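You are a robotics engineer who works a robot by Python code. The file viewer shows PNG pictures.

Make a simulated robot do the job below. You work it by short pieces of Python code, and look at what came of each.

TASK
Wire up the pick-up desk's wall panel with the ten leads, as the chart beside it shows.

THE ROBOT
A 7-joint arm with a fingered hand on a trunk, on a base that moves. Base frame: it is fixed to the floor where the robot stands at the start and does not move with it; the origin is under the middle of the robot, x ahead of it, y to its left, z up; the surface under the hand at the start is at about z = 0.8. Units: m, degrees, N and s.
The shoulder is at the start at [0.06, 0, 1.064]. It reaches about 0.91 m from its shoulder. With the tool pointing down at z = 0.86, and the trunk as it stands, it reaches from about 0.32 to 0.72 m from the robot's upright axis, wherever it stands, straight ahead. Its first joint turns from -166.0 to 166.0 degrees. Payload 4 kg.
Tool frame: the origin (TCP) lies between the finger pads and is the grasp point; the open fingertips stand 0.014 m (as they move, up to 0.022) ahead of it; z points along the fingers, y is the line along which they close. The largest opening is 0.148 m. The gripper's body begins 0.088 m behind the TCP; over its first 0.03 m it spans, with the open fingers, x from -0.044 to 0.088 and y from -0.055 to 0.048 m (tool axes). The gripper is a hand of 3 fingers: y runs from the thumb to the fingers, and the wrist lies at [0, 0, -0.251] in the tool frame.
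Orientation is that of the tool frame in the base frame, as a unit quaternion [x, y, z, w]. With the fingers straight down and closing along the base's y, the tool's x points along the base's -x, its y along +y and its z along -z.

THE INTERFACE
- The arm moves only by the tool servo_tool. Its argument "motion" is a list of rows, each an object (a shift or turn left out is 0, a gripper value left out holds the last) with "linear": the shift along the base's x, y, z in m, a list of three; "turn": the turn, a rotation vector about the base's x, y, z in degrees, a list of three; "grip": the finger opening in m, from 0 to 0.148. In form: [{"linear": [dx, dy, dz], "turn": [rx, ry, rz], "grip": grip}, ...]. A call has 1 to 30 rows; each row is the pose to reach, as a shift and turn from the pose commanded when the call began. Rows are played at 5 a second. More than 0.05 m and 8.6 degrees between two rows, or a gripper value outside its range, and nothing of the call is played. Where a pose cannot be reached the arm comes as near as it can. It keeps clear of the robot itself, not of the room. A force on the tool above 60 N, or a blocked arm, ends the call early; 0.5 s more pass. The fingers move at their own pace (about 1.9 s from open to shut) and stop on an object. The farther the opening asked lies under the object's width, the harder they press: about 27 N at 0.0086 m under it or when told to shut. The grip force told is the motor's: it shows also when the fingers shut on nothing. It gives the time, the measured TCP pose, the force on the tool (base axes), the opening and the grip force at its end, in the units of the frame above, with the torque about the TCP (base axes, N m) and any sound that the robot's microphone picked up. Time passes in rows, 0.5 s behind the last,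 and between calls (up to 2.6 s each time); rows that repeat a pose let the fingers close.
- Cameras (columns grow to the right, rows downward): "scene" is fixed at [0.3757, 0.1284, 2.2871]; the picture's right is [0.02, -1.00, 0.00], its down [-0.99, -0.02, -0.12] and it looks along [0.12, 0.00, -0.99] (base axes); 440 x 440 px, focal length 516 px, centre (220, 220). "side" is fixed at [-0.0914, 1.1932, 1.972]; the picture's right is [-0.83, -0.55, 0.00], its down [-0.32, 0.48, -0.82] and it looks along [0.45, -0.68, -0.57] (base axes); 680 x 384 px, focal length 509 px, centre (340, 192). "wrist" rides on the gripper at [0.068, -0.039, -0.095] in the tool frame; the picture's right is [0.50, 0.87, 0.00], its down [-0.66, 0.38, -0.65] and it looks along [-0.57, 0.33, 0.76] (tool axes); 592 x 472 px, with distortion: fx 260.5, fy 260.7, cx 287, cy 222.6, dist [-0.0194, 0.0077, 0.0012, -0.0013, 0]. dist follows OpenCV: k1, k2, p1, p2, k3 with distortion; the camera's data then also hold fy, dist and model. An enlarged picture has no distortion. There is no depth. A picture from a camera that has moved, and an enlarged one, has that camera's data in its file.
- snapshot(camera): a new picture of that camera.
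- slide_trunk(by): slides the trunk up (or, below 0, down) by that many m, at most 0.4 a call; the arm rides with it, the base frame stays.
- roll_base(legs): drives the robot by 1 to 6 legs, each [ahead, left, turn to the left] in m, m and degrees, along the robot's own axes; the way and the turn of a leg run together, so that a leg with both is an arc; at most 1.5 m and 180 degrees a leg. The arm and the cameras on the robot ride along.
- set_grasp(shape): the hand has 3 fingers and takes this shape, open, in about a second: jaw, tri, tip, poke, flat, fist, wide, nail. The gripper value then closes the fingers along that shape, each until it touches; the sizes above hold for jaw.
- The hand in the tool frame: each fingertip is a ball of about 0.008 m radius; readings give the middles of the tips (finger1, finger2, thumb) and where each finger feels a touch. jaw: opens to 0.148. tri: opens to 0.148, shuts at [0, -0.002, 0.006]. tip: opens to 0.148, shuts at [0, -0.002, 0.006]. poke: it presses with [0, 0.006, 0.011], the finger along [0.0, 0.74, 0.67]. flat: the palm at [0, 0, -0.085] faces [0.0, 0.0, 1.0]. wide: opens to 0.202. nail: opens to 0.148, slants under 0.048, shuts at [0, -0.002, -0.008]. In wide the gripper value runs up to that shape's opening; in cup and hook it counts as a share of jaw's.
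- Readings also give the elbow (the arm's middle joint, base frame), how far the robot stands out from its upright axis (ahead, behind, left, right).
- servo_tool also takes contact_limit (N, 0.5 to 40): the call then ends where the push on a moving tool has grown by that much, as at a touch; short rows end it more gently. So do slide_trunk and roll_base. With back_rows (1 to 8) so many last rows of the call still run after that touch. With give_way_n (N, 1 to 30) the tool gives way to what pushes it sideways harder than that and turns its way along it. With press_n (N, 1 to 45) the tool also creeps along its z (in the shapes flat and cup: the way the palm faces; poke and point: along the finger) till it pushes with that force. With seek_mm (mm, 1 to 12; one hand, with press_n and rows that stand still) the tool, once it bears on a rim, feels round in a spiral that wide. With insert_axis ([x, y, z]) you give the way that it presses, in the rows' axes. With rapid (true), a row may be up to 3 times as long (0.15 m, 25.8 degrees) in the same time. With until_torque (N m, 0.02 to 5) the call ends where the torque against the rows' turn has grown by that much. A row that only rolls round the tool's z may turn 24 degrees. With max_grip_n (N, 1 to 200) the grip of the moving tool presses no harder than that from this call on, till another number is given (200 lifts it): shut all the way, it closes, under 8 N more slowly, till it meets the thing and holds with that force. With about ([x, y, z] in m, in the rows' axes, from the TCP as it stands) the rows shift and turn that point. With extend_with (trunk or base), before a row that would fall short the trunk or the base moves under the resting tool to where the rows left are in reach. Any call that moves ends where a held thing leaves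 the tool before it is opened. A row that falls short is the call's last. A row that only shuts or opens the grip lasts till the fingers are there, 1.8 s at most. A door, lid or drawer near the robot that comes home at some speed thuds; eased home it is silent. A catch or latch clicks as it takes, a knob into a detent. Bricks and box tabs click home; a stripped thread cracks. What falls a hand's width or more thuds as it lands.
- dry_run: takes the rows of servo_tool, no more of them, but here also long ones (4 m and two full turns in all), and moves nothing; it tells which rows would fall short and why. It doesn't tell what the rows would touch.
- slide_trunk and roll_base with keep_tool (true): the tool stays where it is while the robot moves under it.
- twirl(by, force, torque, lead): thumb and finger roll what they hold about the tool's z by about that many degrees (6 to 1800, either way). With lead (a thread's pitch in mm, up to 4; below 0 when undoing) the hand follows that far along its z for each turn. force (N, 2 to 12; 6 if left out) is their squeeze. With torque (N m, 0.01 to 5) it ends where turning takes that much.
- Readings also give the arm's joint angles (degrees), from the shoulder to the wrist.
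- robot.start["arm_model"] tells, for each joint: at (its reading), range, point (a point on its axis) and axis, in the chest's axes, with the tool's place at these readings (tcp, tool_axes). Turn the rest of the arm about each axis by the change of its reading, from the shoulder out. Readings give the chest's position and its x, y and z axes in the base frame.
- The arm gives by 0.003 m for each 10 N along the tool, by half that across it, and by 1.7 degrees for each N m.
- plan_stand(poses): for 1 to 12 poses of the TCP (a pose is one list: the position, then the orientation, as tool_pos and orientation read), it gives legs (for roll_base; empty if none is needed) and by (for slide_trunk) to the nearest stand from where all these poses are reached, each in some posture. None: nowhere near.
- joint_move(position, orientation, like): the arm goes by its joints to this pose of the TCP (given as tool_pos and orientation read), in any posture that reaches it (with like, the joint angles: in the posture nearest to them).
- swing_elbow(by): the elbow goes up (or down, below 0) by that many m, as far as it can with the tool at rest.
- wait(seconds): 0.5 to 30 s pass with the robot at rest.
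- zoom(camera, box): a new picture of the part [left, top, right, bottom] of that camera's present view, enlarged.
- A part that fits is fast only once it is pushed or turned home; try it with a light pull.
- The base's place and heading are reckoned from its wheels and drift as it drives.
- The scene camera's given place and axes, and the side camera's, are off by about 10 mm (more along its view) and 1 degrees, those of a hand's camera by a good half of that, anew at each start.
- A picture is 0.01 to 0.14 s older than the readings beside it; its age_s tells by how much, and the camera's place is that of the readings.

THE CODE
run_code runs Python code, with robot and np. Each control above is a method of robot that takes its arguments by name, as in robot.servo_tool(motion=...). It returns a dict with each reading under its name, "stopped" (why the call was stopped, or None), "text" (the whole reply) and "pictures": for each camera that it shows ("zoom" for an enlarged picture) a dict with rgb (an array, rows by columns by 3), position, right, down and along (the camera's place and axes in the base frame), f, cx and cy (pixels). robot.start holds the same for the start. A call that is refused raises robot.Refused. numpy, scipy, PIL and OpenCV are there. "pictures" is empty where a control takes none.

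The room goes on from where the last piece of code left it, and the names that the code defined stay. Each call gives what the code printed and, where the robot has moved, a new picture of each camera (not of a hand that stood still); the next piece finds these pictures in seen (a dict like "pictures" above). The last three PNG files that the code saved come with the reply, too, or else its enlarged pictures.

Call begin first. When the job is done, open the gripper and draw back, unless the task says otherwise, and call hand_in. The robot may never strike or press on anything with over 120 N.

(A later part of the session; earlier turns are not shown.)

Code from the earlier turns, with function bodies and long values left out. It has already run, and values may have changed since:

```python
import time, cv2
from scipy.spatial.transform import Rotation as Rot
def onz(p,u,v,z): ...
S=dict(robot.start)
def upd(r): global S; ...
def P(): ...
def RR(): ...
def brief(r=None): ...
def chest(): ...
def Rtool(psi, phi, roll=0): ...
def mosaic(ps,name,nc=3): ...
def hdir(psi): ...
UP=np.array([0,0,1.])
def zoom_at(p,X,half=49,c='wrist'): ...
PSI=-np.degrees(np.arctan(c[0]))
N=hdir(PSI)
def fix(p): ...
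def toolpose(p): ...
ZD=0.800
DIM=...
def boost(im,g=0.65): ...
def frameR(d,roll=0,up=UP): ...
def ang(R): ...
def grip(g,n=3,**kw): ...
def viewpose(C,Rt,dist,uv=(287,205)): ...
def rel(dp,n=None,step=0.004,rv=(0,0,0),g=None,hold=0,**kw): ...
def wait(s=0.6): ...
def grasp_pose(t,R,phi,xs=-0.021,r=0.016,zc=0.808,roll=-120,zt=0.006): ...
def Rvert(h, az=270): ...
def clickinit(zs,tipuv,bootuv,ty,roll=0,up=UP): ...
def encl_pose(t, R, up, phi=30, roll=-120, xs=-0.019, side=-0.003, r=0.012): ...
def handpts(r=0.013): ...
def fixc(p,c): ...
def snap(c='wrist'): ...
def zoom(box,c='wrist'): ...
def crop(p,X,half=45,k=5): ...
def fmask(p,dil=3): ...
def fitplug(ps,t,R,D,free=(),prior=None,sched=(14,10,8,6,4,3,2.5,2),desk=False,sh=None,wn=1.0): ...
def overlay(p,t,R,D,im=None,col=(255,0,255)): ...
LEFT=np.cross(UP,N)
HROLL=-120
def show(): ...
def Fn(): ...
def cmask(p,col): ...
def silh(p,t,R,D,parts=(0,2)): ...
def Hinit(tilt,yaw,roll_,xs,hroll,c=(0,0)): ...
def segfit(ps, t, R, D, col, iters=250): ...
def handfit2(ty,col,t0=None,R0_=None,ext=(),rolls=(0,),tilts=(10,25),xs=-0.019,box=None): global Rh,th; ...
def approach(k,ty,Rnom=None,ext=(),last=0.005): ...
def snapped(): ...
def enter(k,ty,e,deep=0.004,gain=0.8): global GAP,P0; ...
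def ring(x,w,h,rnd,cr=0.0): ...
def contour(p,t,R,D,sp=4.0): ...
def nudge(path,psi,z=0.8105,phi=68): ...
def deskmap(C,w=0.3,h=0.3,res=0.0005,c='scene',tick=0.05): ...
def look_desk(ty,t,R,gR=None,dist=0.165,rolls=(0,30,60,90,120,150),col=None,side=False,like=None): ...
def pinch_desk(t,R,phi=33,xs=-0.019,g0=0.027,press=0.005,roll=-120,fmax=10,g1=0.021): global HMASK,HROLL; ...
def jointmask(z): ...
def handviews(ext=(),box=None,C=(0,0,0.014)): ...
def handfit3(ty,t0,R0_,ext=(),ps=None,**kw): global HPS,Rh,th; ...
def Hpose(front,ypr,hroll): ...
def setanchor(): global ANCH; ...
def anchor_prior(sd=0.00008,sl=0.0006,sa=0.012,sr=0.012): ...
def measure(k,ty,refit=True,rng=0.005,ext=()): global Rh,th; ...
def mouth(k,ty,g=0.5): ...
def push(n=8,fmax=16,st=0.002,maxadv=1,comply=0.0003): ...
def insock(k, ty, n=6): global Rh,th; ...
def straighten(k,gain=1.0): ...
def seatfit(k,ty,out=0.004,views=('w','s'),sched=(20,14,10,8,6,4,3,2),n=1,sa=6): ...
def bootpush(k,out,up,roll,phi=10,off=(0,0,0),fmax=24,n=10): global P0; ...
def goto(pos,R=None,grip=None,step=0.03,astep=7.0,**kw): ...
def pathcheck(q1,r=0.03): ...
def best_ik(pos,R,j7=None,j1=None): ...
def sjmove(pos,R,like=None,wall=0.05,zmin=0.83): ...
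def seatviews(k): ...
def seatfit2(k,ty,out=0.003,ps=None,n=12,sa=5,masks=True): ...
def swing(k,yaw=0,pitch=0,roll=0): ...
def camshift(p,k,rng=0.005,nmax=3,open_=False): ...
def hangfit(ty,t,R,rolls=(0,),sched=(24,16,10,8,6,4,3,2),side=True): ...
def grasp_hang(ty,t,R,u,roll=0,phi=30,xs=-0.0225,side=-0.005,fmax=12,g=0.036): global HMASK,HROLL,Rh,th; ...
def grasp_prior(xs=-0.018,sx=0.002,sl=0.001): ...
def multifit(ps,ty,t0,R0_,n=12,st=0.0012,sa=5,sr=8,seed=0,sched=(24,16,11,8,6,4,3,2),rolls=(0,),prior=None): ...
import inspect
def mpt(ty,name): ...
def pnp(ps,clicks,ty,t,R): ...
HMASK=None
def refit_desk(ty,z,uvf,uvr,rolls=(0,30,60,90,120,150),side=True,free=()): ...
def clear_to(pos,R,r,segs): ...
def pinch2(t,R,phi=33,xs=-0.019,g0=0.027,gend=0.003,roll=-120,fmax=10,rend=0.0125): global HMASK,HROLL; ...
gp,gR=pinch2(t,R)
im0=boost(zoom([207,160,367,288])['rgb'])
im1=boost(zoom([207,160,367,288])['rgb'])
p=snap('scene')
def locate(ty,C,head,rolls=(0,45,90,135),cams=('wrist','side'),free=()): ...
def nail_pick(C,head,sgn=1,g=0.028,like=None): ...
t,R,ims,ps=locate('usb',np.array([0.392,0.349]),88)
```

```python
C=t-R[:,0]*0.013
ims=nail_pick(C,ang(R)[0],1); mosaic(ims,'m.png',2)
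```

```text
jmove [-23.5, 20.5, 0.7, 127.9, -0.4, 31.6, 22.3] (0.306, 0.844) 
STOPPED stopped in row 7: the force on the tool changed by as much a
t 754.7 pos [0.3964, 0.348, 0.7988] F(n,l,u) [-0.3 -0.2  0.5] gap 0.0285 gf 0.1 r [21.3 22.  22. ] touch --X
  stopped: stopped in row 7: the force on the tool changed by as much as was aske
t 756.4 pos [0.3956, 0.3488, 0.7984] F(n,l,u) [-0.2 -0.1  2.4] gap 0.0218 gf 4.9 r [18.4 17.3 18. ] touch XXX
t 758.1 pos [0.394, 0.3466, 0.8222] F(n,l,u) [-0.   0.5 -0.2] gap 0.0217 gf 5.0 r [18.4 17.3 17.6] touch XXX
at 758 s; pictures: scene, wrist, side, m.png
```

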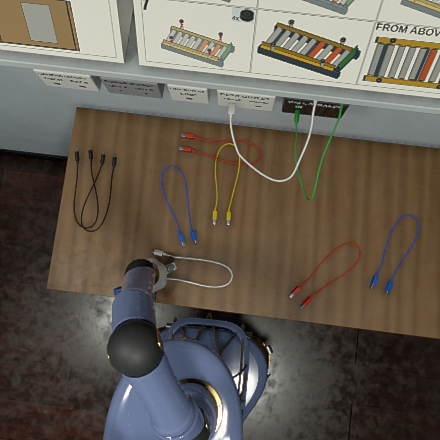

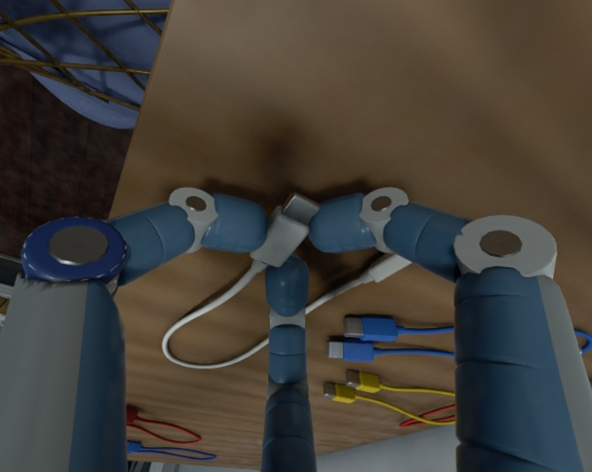

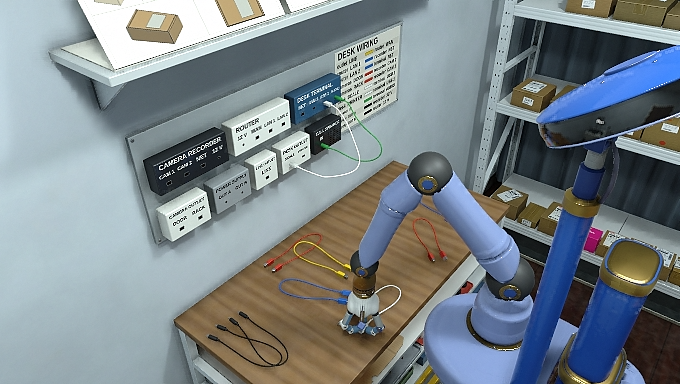

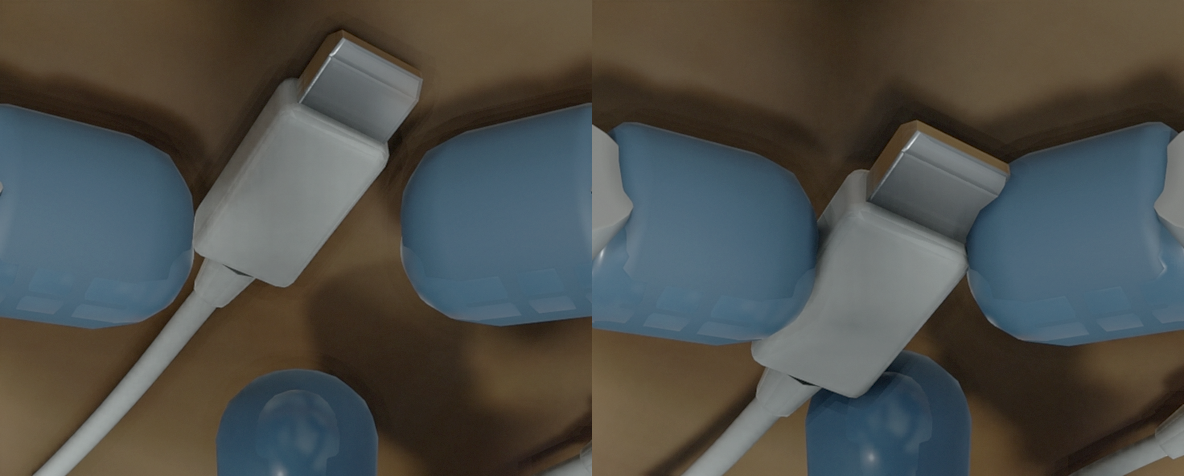

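```python
EL=np.array([0.45,0.652]); EF=np.array([0.2875,0.05])
def lay_edge(Cedge,head,sgn=1,over=0.028,via=(),tilt=20):
    d=hdir(head); Rv=Rvert(head+90*sgn,270); E=np.r_[Cedge[:2],0.80]
    for v in via: goto(np.array(v),None,step=0.02)
    p1=E+d*(over+0.013)+UP*0.02+Rv.apply([0,0.003,0]); goto(p1,Rv,step=0.02); show()
    A=Rot.from_rotvec(np.cross(UP,d)*np.radians(tilt)); p2=E+A.apply(d*(over+0.013)+UP*(-0.003)+Rv.apply([0,0.003,0]))
    goto(p2,A*Rv,step=0.005,astep=4,contact_limit=4); wait(0.5); show()
    grip(0.034,4,max_grip_n=200); grip(0.046,2); wait(0.5)
    rel(UP*0.05+d*0.01,step=0.008); upd(robot.set_grasp(shape='jaw'))
lay_edge([0.435,0.6536],PSI+90,1,via=[(0.42,0.50,0.825)],tilt=12)
brief(); mosaic([deskmap(np.array([0.44,0.52,0.807]),0.46,0.24,res=0.0006),boost(zoom_at(snap('side'),[0.44,0.68,0.78],57,'side')['rgb'])],'m.png',2)
```

```text
t 762.5 pos [0.4424, 0.696, 0.8207] F(n,l,u) [-0.3 -0.1 -0.5] gap 0.0215 gf 5.3 r [17.3 16.8 18.3] touch XXX
t 764.9 pos [0.4433, 0.6922, 0.7887] F(n,l,u) [-0.  0.  0.] gap 0.0215 gf 5.5 r [18.2 16.8 18.3] touch XXX
t 770.9 pos [0.4451, 0.7015, 0.8386] F [-0.1, -0.2, 0.6] T [-0.03, 0.01, 0.0] gap 0.1415 gf 0.1 stop None J [-60.1, 73.6, -5.9, 37.1, -0.4, 79.5, 58.9]
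at 771 s; pictures: scene, wrist, side, m.png
```

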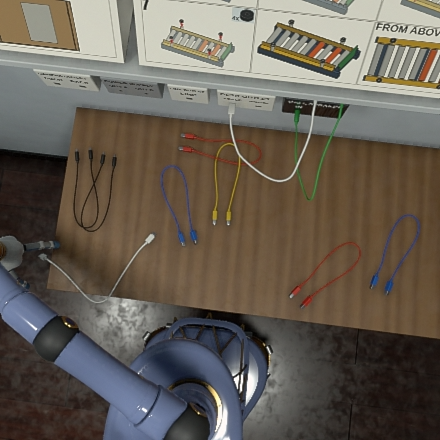

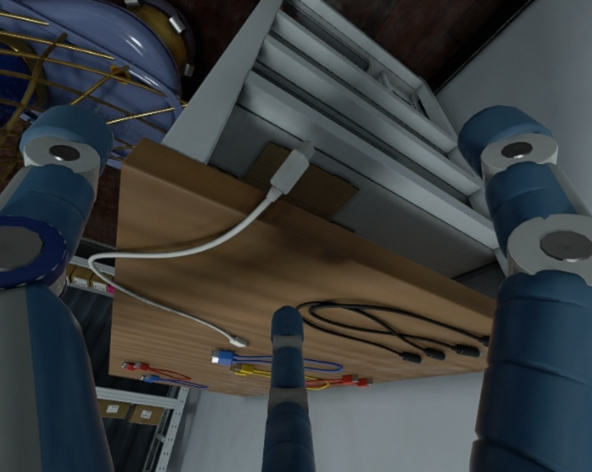

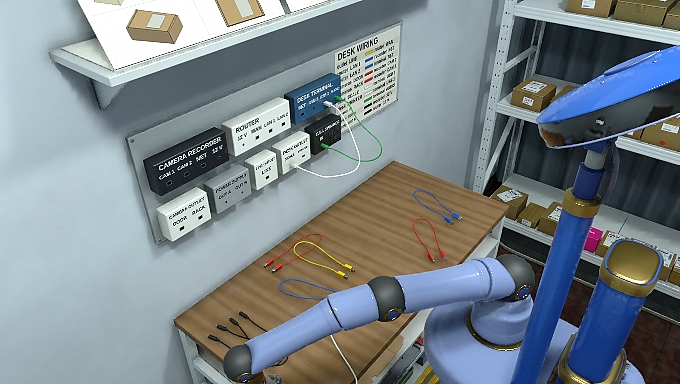

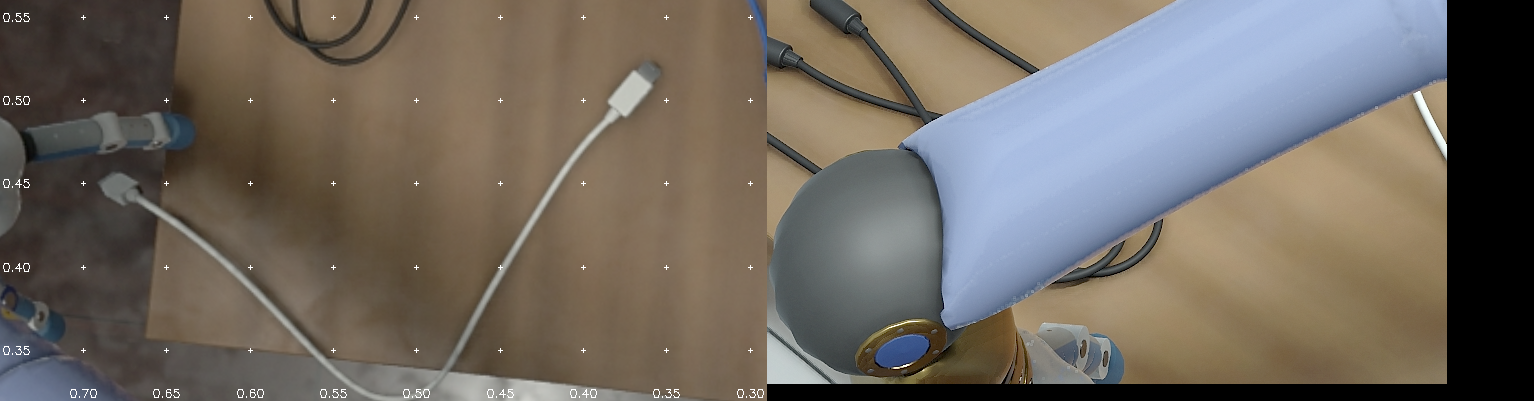

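```python
zw=zoom([237,125,347,213]); zs=zoom([25,240,62,277],'scene')
print(zw['rgb'].shape,zs['rgb'].shape)
mosaic([boost(zw['rgb']),boost(zs['rgb'])],'m.png',2)
```

```text
(476, 592, 3) (440, 440, 3)
at 771 s; pictures: m.png
```

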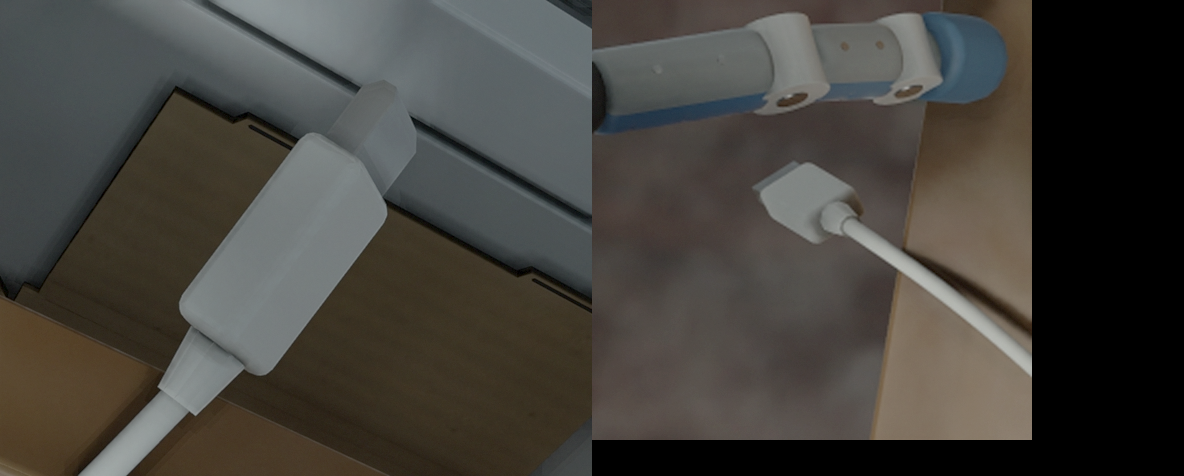

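```python
def fit_free(ty,ps,tips_,boots_,rolls=(0,30,60,90,120,150),free=()):
    t,R=clickinit(ps,tips_,boots_,ty); res=[]
    for p in ps:
        if 'mask' not in p: p['mask']=fmask(p)
    if DIM[ty]['rnd']: rolls=(0,)
    for ro in rolls:
        t1,R1,D,sco=fitplug(ps,t,R@Rot.from_rotvec([np.radians(ro),0,0]).as_matrix(),DIM[ty],sched=(24,16,10,8,6,4,3,2),free=free); res.append((sco,t1,R1,[p['SH'].copy() for p in ps],D))
    res.sort(key=lambda r:-r[0]); sco,t,R,SH,D=res[0]
    for p,s_ in zip(ps,SH): p['SH']=s_
    print('fit',t,ang(R),[(round(r[0],2),int(ang(r[2])[2])) for r in res],[np.round(s_*1000,1) for s_ in SH[1:]],{k:round(D[k]*1000,1) for k in free})
    return t,R,[overlay(p,t,R,D) for p in ps]
t,R,ims=fit_free('usb',[zw,zs],[(397,105),(775-592,177)],[(177,402),(848-592,224)])
print(R); mosaic(ims,'m.png',2)
```

```text
len 0.042848144718898425 0.043 [0.0004 0.0004] [0.0001 0.0001]
fit [0.452  0.6944 0.7689] [ 67.3 -40.4  37.8] [(0.72, 37), (0.72, 37), (0.48, -6), (0.48, 173), (0.42, 92), (0.36, 158)] [array([ 1.4, -0.2])] {}
[[ 0.2933 -0.5765  0.7627]
 [ 0.7023  0.6712  0.2372]
 [-0.6486  0.4661  0.6017]]
at 771 s; pictures: m.png
```

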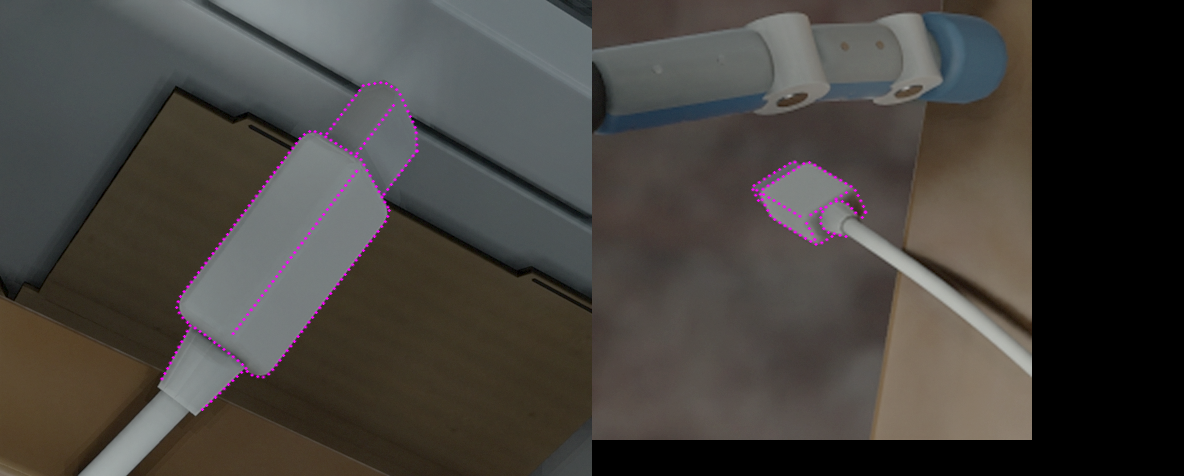

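```python
def dclear(pos,R,r=0.013):
    Hp=handpts(r); X=R.apply(Hp[:,:3])+pos
    a=-(X[:,:2]-EF)@N[:2]; l=(X[:,:2]-EL)@LEFT[:2]; b=X[:,2]-ZD; Q=np.c_[a,l,b]
    d=np.where((Q>0).any(1),np.linalg.norm(np.maximum(Q,0),axis=1),Q.max(1))-Hp[:,3]
    return round(float(d.min()*1000),1)
def grasp_opts(t,R,ros,phis,roll=-120,g=0.030):
    F=frameR(R[:,0])
    for ro in ros:
        u=(F@Rot.from_rotvec([np.radians(ro),0,0]).as_matrix())[:,2]
        for ph in phis:
            gp,gR=encl_pose(t,R,u,ph,roll,xs=-0.0225,side=-0.005); q,e,a=best_ik(gp,gR)
            print(ro,ph,'clear',dclear(gp,gR,0.006+0.6*g),dclear(gp,gR,0.012),'z',gR.apply([0,0,1]).round(2),q.round(0),round(e,4))
def uvec(R,ro): return (frameR(R[:,0])@Rot.from_rotvec([np.radians(ro),0,0]).as_matrix())[:,2]
grasp_opts(t,R,(38,25,10),(25,32,40))
```

```text
38 25 clear -27.6 -22.9 z [-0.06  0.54 -0.84] [-20.  64.  34.  90.   1.  17.  50.] 0.0
38 32 clear -25.7 -21.0 z [-0.16  0.47 -0.87] [-42.  61.   1.  82.  48.  37.  20.] 0.0
38 40 clear -24.5 -19.3 z [-0.27  0.39 -0.88] [-39.  65.   7.  71.  30.  47.  35.] 0.0
25 25 clear -24.5 -18.9 z [ 0.01  0.48 -0.88] [-25.  61.  29.  91.  -3.  15.  48.] 0.0
25 32 clear -23.4 -16.7 z [-0.08  0.39 -0.92] [-29.  62.  25.  84.  -1.  27.  48.] 0.0
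25 40 clear -21.7 -14.5 z [-0.17  0.29 -0.94] [-44.  63.   4.  73.  24.  43.  33.] 0.0
10 25 clear -20.9 -13.5 z [ 0.09  0.42 -0.9 ] [-36.  56.  17.  94.   8.  12.  31.] 0.0
10 32 clear -18.4 -11.5 z [ 0.03  0.32 -0.95] [-43.  57.   9.  86.  13.  24.  31.] 0.0
10 40 clear -15.8 -9.2 z [-0.04  0.2  -0.98] [-50.  60.   1.  76.  15.  38.  33.] 0.0
at 771 s; pictures: none, as the robot has not moved
```

```python
grasp_opts(t,R,(-10,-22,-35),(32,40,48),g=0.026)
```

```text
-10 32 clear -8.9 -5.8 z [ 0.2   0.25 -0.95] [-54.  55.  -0.  91.   3.  16.  31.] 0.0
-10 40 clear -6.3 -2.8 z [ 0.17  0.12 -0.98] [-60.  58.  -7.  82.   4.  29.  34.] 0.0
-10 48 clear -4.2 0.4 z [ 0.13 -0.02 -0.99] [-64.  62. -11.  72.   5.  42.  36.] 0.0
-22 32 clear -9.8 -7.3 z [ 0.31  0.23 -0.92] [-63.  54.  -8.  94.  -3.  10.  32.] 0.0
-22 40 clear -5.7 -3.0 z [ 0.3   0.09 -0.95] [-68.  57. -13.  86.  -1.  23.  35.] 0.0
-22 48 clear -0.9 1.9 z [ 0.28 -0.05 -0.96] [-62.  61.  -2.  77. -22.  38.  51.] 0.0
-35 32 clear -15.6 -12.9 z [ 0.42  0.22 -0.88] [-73.  56. -18.  98.  -7.   4.  33.] 0.0
-35 40 clear -12.2 -10.4 z [ 0.43  0.08 -0.9 ] [-78.  59. -22.  91.  -6.  16.  36.] 0.0
-35 48 clear -8.4 -5.6 z [ 0.44 -0.06 -0.9 ] [-82.  64. -27.  82.  -1.  29.  36.] 0.0
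at 771 s; pictures: none, as the robot has not moved
```

```python
u=uvec(R,-18); gp,gR=encl_pose(t,R,u,47,-120,xs=-0.0205,side=-0.005); print(dclear(gp,gR,0.0216),dclear(gp+u*0.028,gR,0.0216))
goto(P()+UP*0.02,None,grip=0.03); goto(gp+u*0.028+UP*0.02,gR,grip=0.028); brief()
ims=grasp_hang('usb',t,R,u,roll=-120,phi=47,xs=-0.0205,side=-0.005,fmax=8,g=0.027)
ims.append(boost(zoom([207,160,367,288])['rgb']))
rel(hdir(70)*0.02+UP*0.01,step=0.004); wait(1); show()
ims.append(boost(zoom([207,160,367,288])['rgb'])); mosaic(ims,'m.png',3)
```

```text
-0.0 24.6
t 773.1 pos [0.4421, 0.7031, 0.8232] F [0.6, -0.1, 0.5] T [0.02, 0.03, 0.01] gap 0.0349 gf 0.0 stop None J [-64.6, 58.7, -6.3, 72.1, -10.2, 43.5, 44.1]
t 782.2 pos [0.4458, 0.6829, 0.7831] F(n,l,u) [-0.1 -0.  -0.2] gap 0.0094 gf 7.2 r [ 8.3 12.3 12.1] touch XXX
nominal front(fwd,left,up) [14.98 -0.72 11.63] yaw,tilt,roll [ 0.2 46.9 55.7]
t 784.7 pos [0.4523, 0.7011, 0.7933] F(n,l,u) [-0.   0.1 -0.1] gap 0.009 gf 5.5 r [ 8.6 12.3 11.7] touch XXX
at 785 s; pictures: scene, wrist, side, m.png
```

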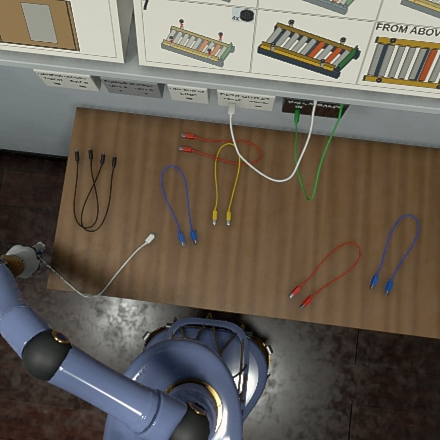

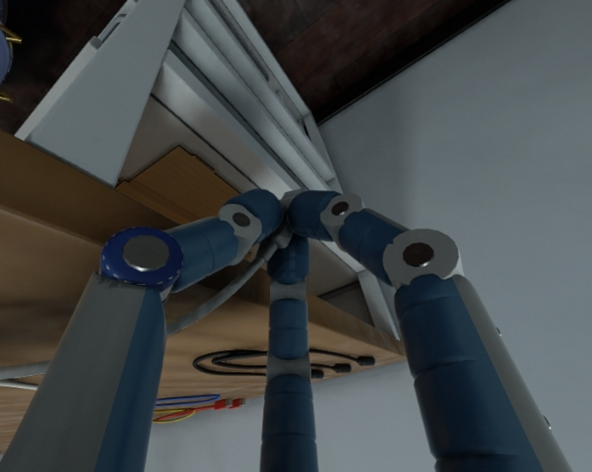

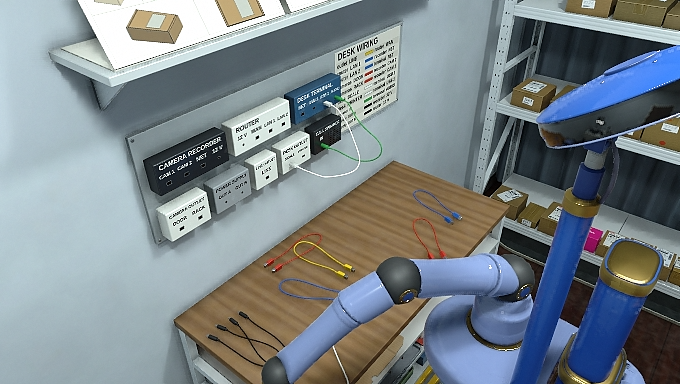

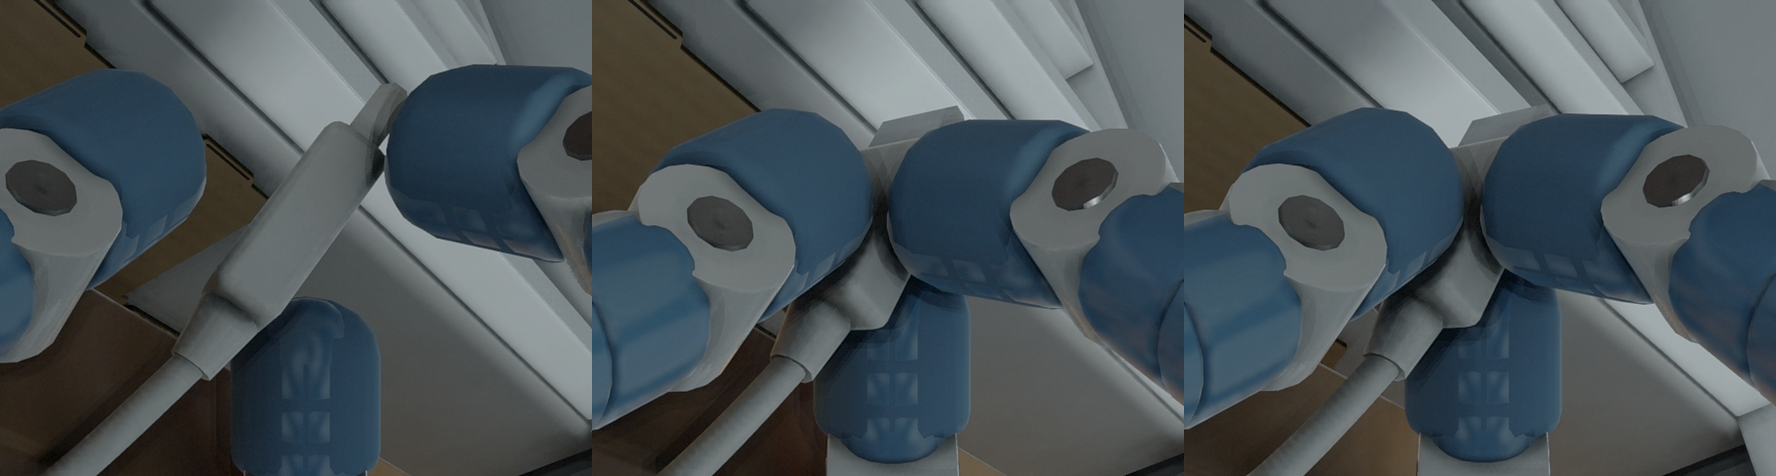

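```python
rel(hdir(70)*0.006-UP*0.028,step=0.004); wait(0.5); show()
grip(0.03,4,max_grip_n=200); grip(0.05,2); wait(1)
rel(hdir(70)*0.01+UP*0.035,step=0.008,g=0.06); wait(1)
zw=zoom([227,150,347,246]); zs=zoom([22,236,59,273],'scene')
mosaic([boost(zw['rgb']),boost(zs['rgb'])],'m.png',2)
```

```text
t 787.3 pos [0.454, 0.7059, 0.7658] F(n,l,u) [ 0.2  0.  -0.3] gap 0.009 gf 5.5 r [ 8.6 12.3 11.7] touch XXX
at 794 s; pictures: scene, wrist, side, m.png
```

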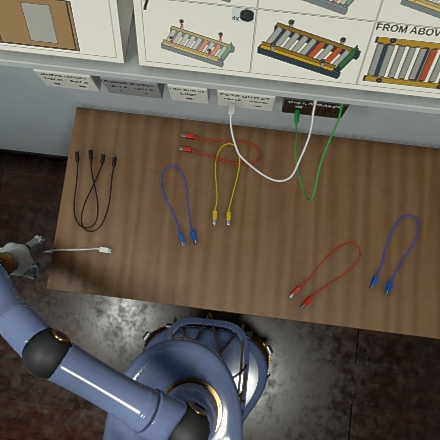

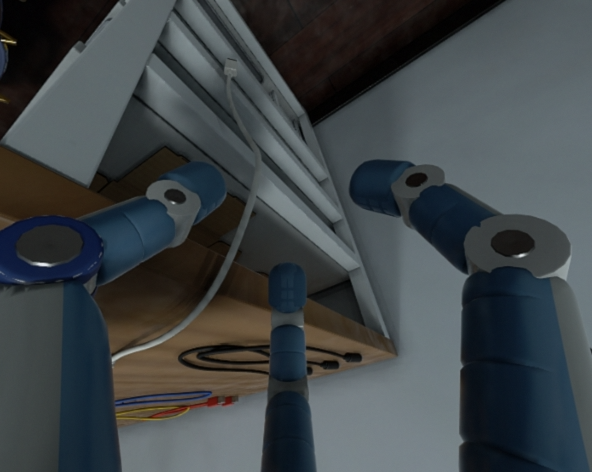

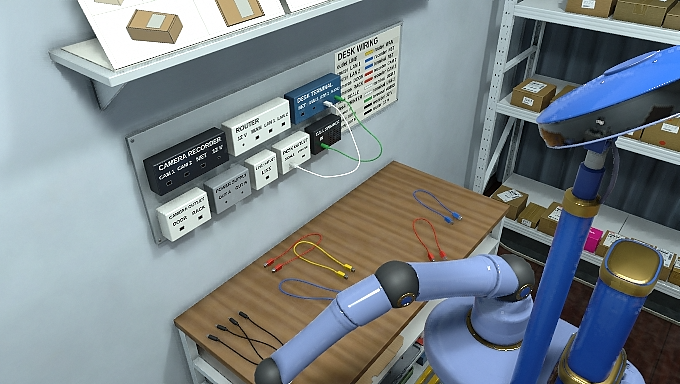

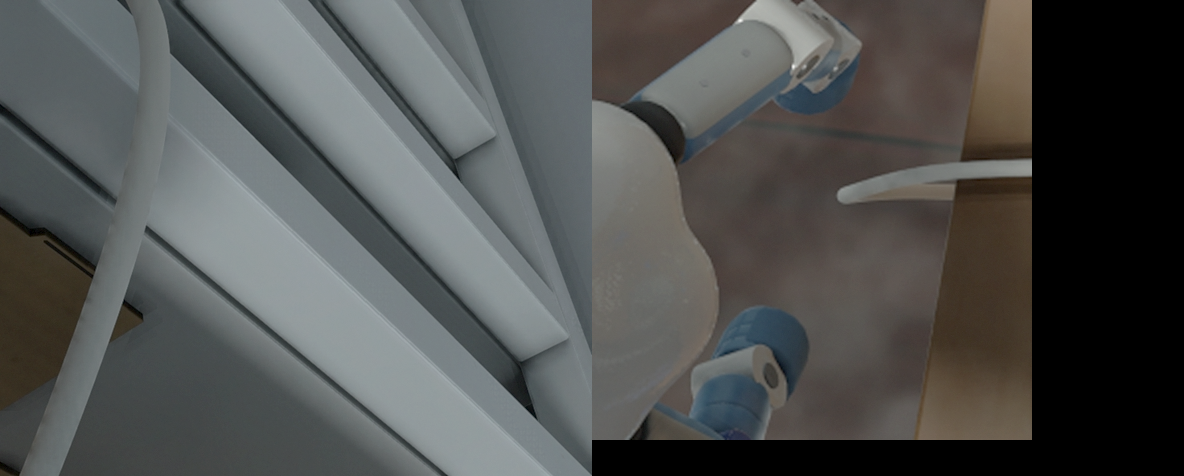

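```python
def whiteplug(C):
    z=zoom_at(snap('scene'),np.r_[C[:2],0.806],30,'scene'); h=cv2.cvtColor(np.asarray(z['rgb']).astype(np.uint8),cv2.COLOR_RGB2HSV)
    m=((h[...,1]<50)&(h[...,2]>140)).astype(np.uint8); m=cv2.morphologyEx(m,cv2.MORPH_OPEN,np.ones((17,17),np.uint8))
    n,lab,st,cen=cv2.connectedComponentsWithStats(m); i=1+np.argmax(st[1:,4]); return onz(z,*cen[i],0.809),z
C0=onz(seen['scene'] if False else snap('scene'),105,250,0.807)
C,z=whiteplug(C0); print(C0,C,S['time'])
rel(UP*0.06,step=0.03)
C2,z2=whiteplug(C); print(C2,S['time'])
t,R,ims,ps=locate('usb',C2,-93,rolls=(0,90),cams=('scene',))
if np.linalg.norm(C2-C)<0.004:
    Cb=t-R[:,0]*0.013
    if np.linalg.norm(Cb[:2]-C2[:2])<0.008: ims+=nail_pick(Cb,ang(R)[0],-1)
mosaic([boost(z['rgb'])]+ims,'m.png',3)
```

```text
[0.469  0.4996 0.807 ] [0.4695 0.5026 0.809 ] 793.7
[0.4695 0.5024 0.809 ] 794.9
located [0.4678 0.4899 0.8047] [-99.1   0.   -2.2] [(0.78, -2), (0.78, -2), (0.77, -2), (0.46, 51), (0.44, 50)] {}
jmove [-41.1, 37.5, -4.2, 96.8, 3.8, 45.5, 39.0] (0.298, 0.838) 
t 802.7 pos [0.4726, 0.5015, 0.8001] F(n,l,u) [0.  0.  1.5] gap 0.0283 gf 0.1 r [21.4 22.9 21.3] touch XXX
t 804.5 pos [0.4729, 0.5023, 0.7981] F(n,l,u) [-0.4 -0.4  3. ] gap 0.0208 gf 5.2 r [16.2 17.6 18.5] touch XXX
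t 806.2 pos [0.472, 0.5027, 0.8226] F(n,l,u) [-0.1  0.1 -0.2] gap 0.0201 gf 3.2 r [16.2 17.6 18.9] touch XXX
at 806 s; pictures: scene, wrist, side, m.png
```

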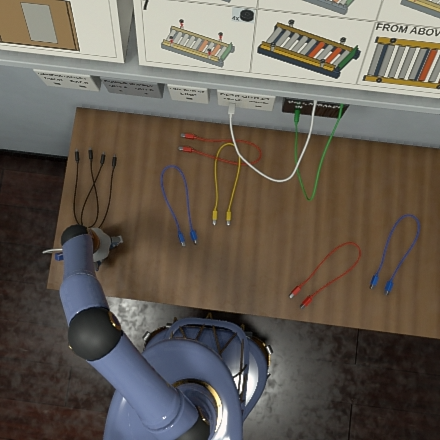

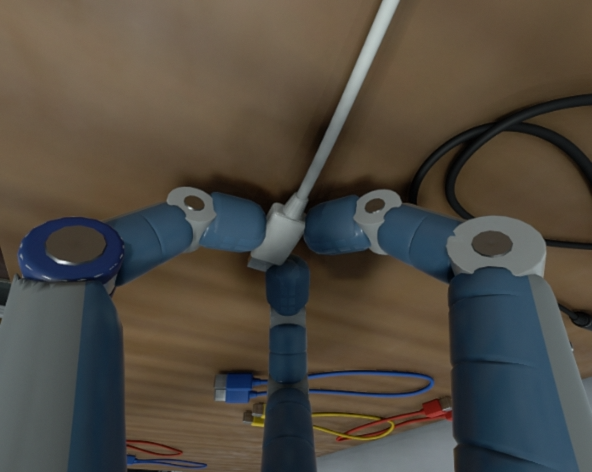

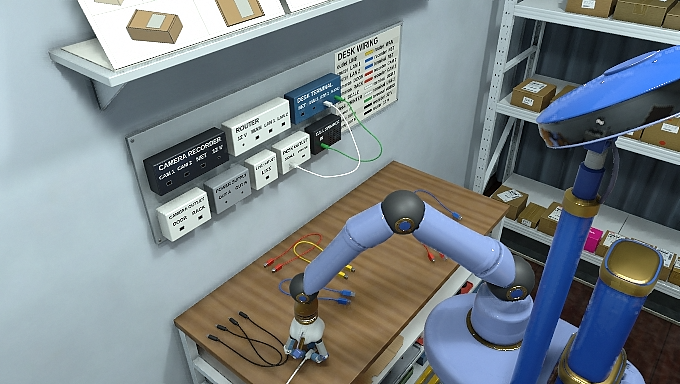

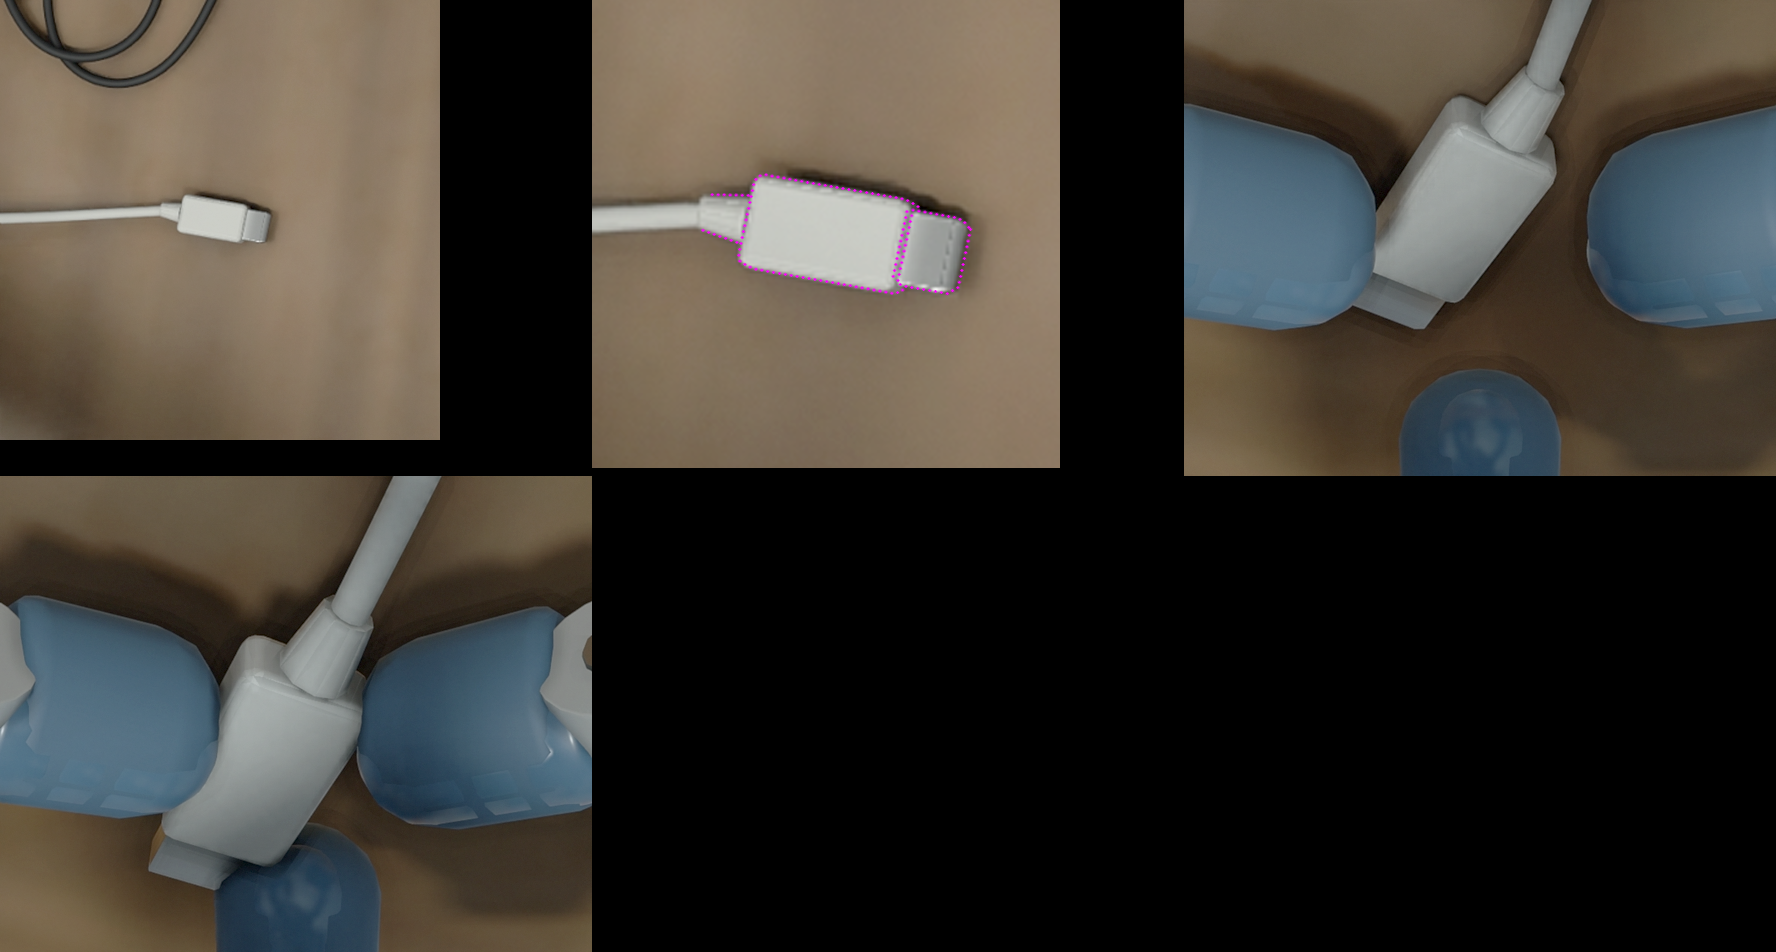

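```python
goto(np.array([0.435,0.35,0.815]),None,step=0.008); wait(1); show()
mosaic([deskmap(np.array([0.46,0.64,0.807]),0.20,0.16,res=0.0004),boost(zoom_at(snap('side'),[0.46,0.68,0.77],57,'side')['rgb'])],'m.png',2)
```

```text
t 811.7 pos [0.4353, 0.3491, 0.8137] F(n,l,u) [ 0.1  0.3 -0.2] gap 0.02 gf 4.5 r [16.8 16.2 17.8] touch XXX
at 812 s; pictures: scene, wrist, side, m.png
```

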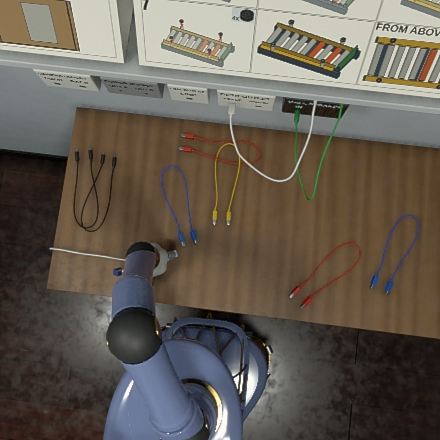

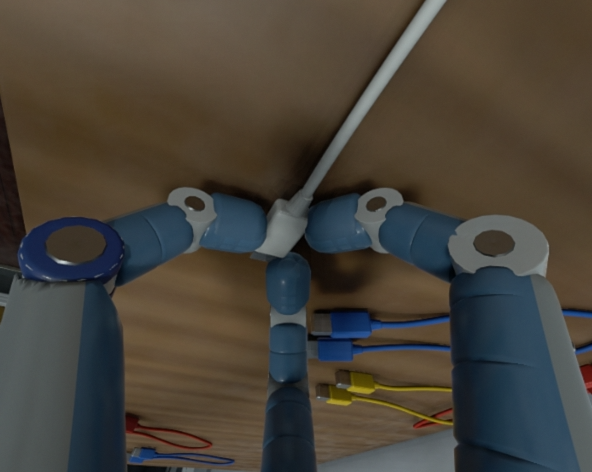

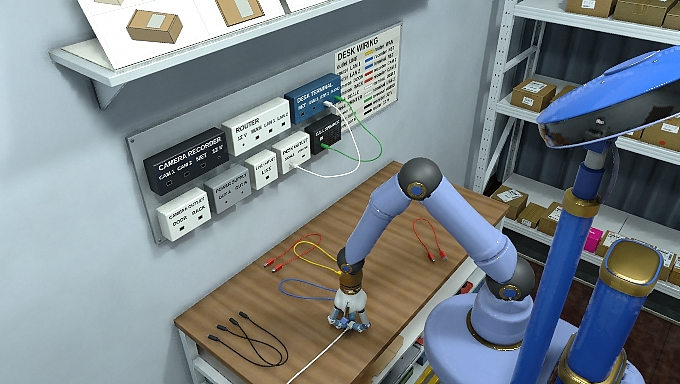

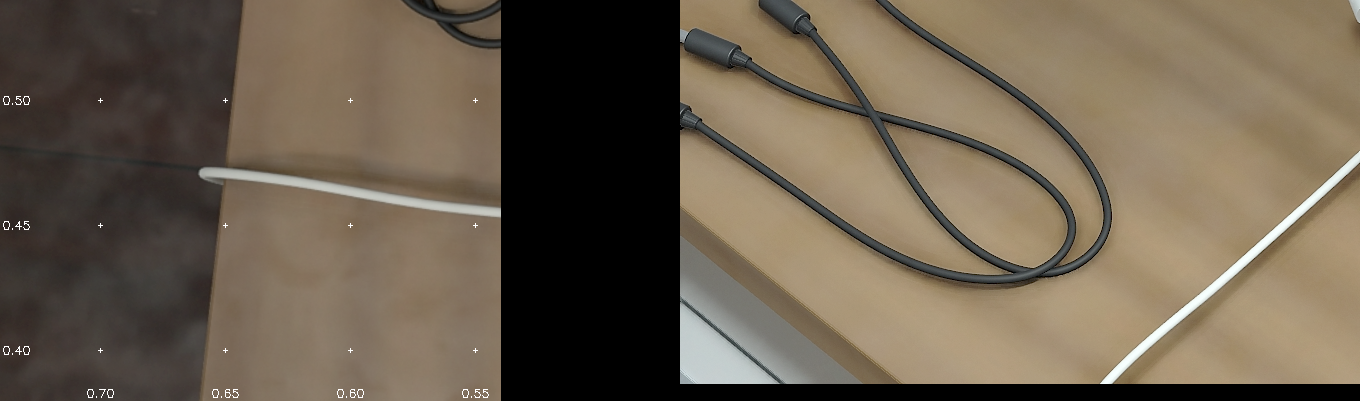

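```python
ims=[]
for y in (0.30,0.275):
    goto(np.array([0.42,y,0.815]),None,step=0.006); wait(1); show(); ims.append(deskmap(np.array([0.46,0.66,0.807]),0.14,0.14,res=0.0003))
mosaic(ims,'m.png',2)
```

```text
t 815.0 pos [0.4202, 0.3005, 0.8162] F(n,l,u) [0.2 0.  0.3] gap 0.0197 gf 4.8 r [16.3 16.2 17.8] touch XXX
t 817.5 pos [0.42, 0.2738, 0.8151] F(n,l,u) [-0.  -0.1 -0.1] gap 0.0197 gf 4.5 r [16.3 16.2 17.8] touch XXX
at 817 s; pictures: scene, wrist, side, m.png
```

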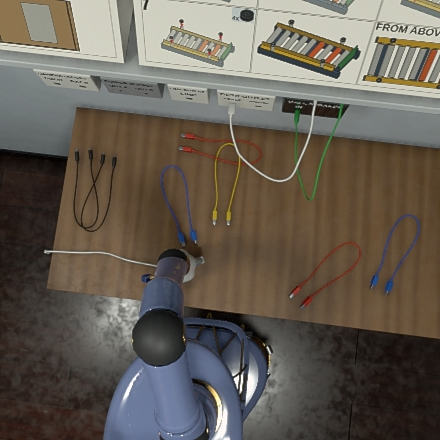

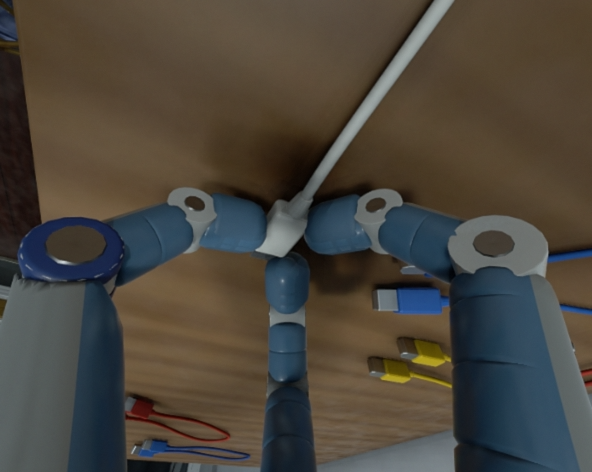

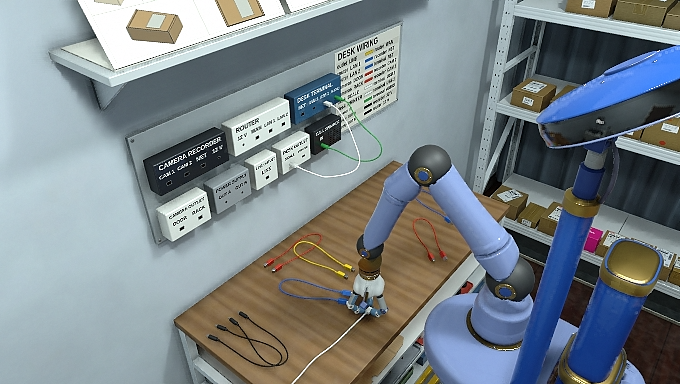

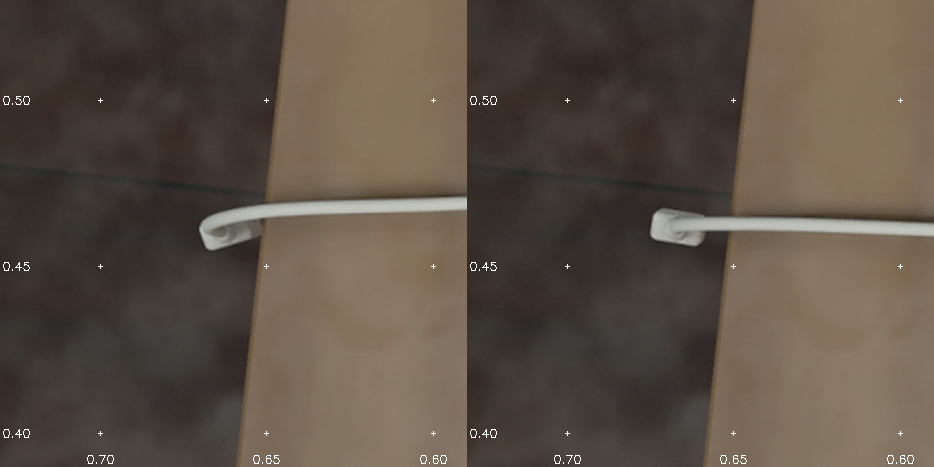

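```python
def nail_drop():
    p=P(); goto(np.r_[p[:2],0.799],None,step=0.003,contact_limit=2); wait(0.5)
    grip(0.032,4,max_grip_n=200); rel(UP*0.012,step=0.004); rel(UP*0.09,step=0.02); upd(robot.set_grasp(shape='jaw')); grip(0.06,2)
nail_drop()
gR=Rtool(86,95,-120); vp=viewpose(np.array([0.462,0.685,0.755]),gR,0.19); print(vp,best_ik(vp,gR))
goto(np.array([0.45,0.55,0.90]),gR); goto(vp+UP*0.04,gR); goto(vp,gR,step=0.01); wait(1); brief()
zw=zoom([227,150,347,246]); zs=zoom([28,234,65,271],'scene')
mosaic([boost(zw['rgb']),boost(zs['rgb'])],'m.png',2)
```

```text
STOPPED stopped in row 6: the force on the tool changed by as much a
[0.4316 0.712  0.8237] (array([-58.6123,  67.2381,  -0.4107,  52.0735,  -2.5635,  64.9037,  28.4216]), np.float64(1.5841283642885803e-05), np.float64(0.007976331375801003))
t 833.5 pos [0.4316, 0.7118, 0.823] F [0.7, -0.7, 1.3] T [-0.02, 0.01, 0.01] gap 0.0605 gf 0.1 stop None J [-55.3, 66.8, 7.3, 53.6, -10.6, 64.0, 31.9]
at 833 s; pictures: scene, wrist, side, m.png
```

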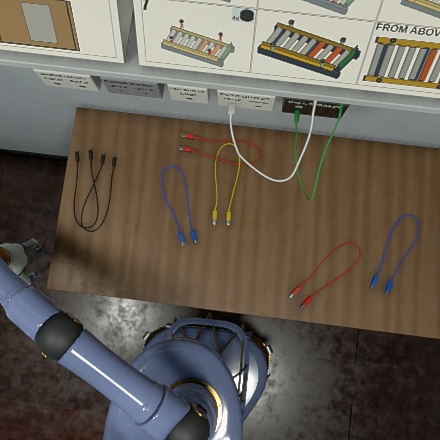

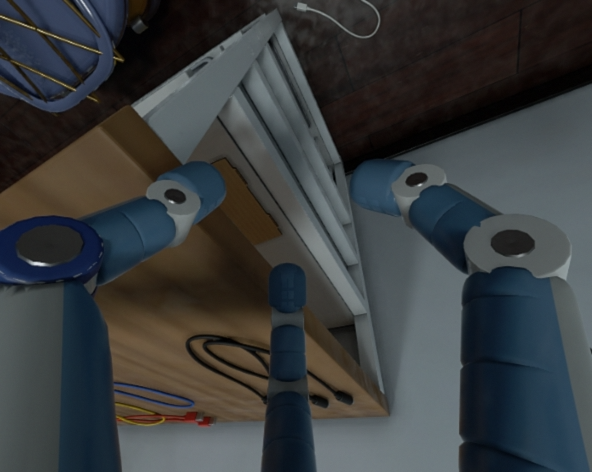

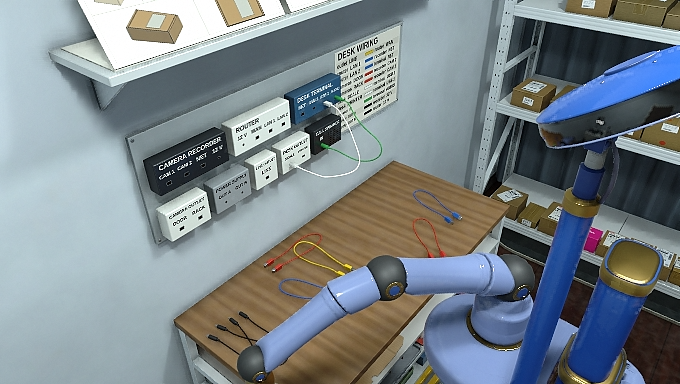

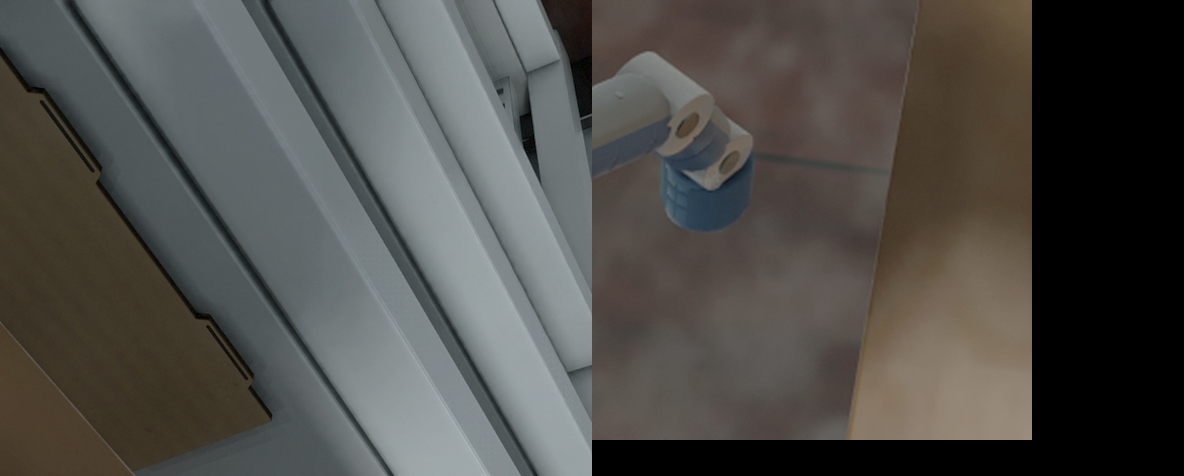

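```python
p=snap(); print([onz(p,*uv,0.005) for uv in [(302,7),(365,36),(378,15)]])
goto(P()+[0,0.02,0.06],Rtool(86,75,-120)); wait(0.5)
p=snap(); mosaic([boost(p['rgb'],0.6)],'m.png',1)
print(S['text'])
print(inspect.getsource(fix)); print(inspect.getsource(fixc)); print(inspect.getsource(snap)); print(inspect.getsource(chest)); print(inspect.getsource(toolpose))
```

```text
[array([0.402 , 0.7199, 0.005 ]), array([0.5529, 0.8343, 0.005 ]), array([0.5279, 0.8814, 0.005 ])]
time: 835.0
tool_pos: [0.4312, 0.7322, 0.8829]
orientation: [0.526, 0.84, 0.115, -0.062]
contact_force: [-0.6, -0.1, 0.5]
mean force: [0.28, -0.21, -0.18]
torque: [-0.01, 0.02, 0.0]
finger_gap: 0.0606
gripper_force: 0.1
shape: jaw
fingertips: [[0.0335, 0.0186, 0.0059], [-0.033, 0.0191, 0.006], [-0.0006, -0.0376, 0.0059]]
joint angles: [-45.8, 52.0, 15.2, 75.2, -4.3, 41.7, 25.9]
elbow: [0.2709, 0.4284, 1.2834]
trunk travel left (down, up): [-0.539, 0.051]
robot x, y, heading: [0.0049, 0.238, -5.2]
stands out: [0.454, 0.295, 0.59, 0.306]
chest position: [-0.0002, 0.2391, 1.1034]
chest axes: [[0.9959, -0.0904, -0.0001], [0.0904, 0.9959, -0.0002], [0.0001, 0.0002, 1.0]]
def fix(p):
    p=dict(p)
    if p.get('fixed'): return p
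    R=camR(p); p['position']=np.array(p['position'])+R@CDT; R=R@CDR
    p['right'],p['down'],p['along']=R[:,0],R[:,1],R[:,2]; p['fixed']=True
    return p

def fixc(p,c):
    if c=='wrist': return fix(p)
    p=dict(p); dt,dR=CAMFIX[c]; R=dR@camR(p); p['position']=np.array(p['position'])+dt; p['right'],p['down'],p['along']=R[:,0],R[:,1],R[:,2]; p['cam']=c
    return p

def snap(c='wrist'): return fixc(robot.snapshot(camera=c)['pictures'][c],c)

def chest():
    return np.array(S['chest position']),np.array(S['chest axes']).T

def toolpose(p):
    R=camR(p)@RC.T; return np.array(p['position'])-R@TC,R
at 835 s; pictures: scene, wrist, side, m.png
```

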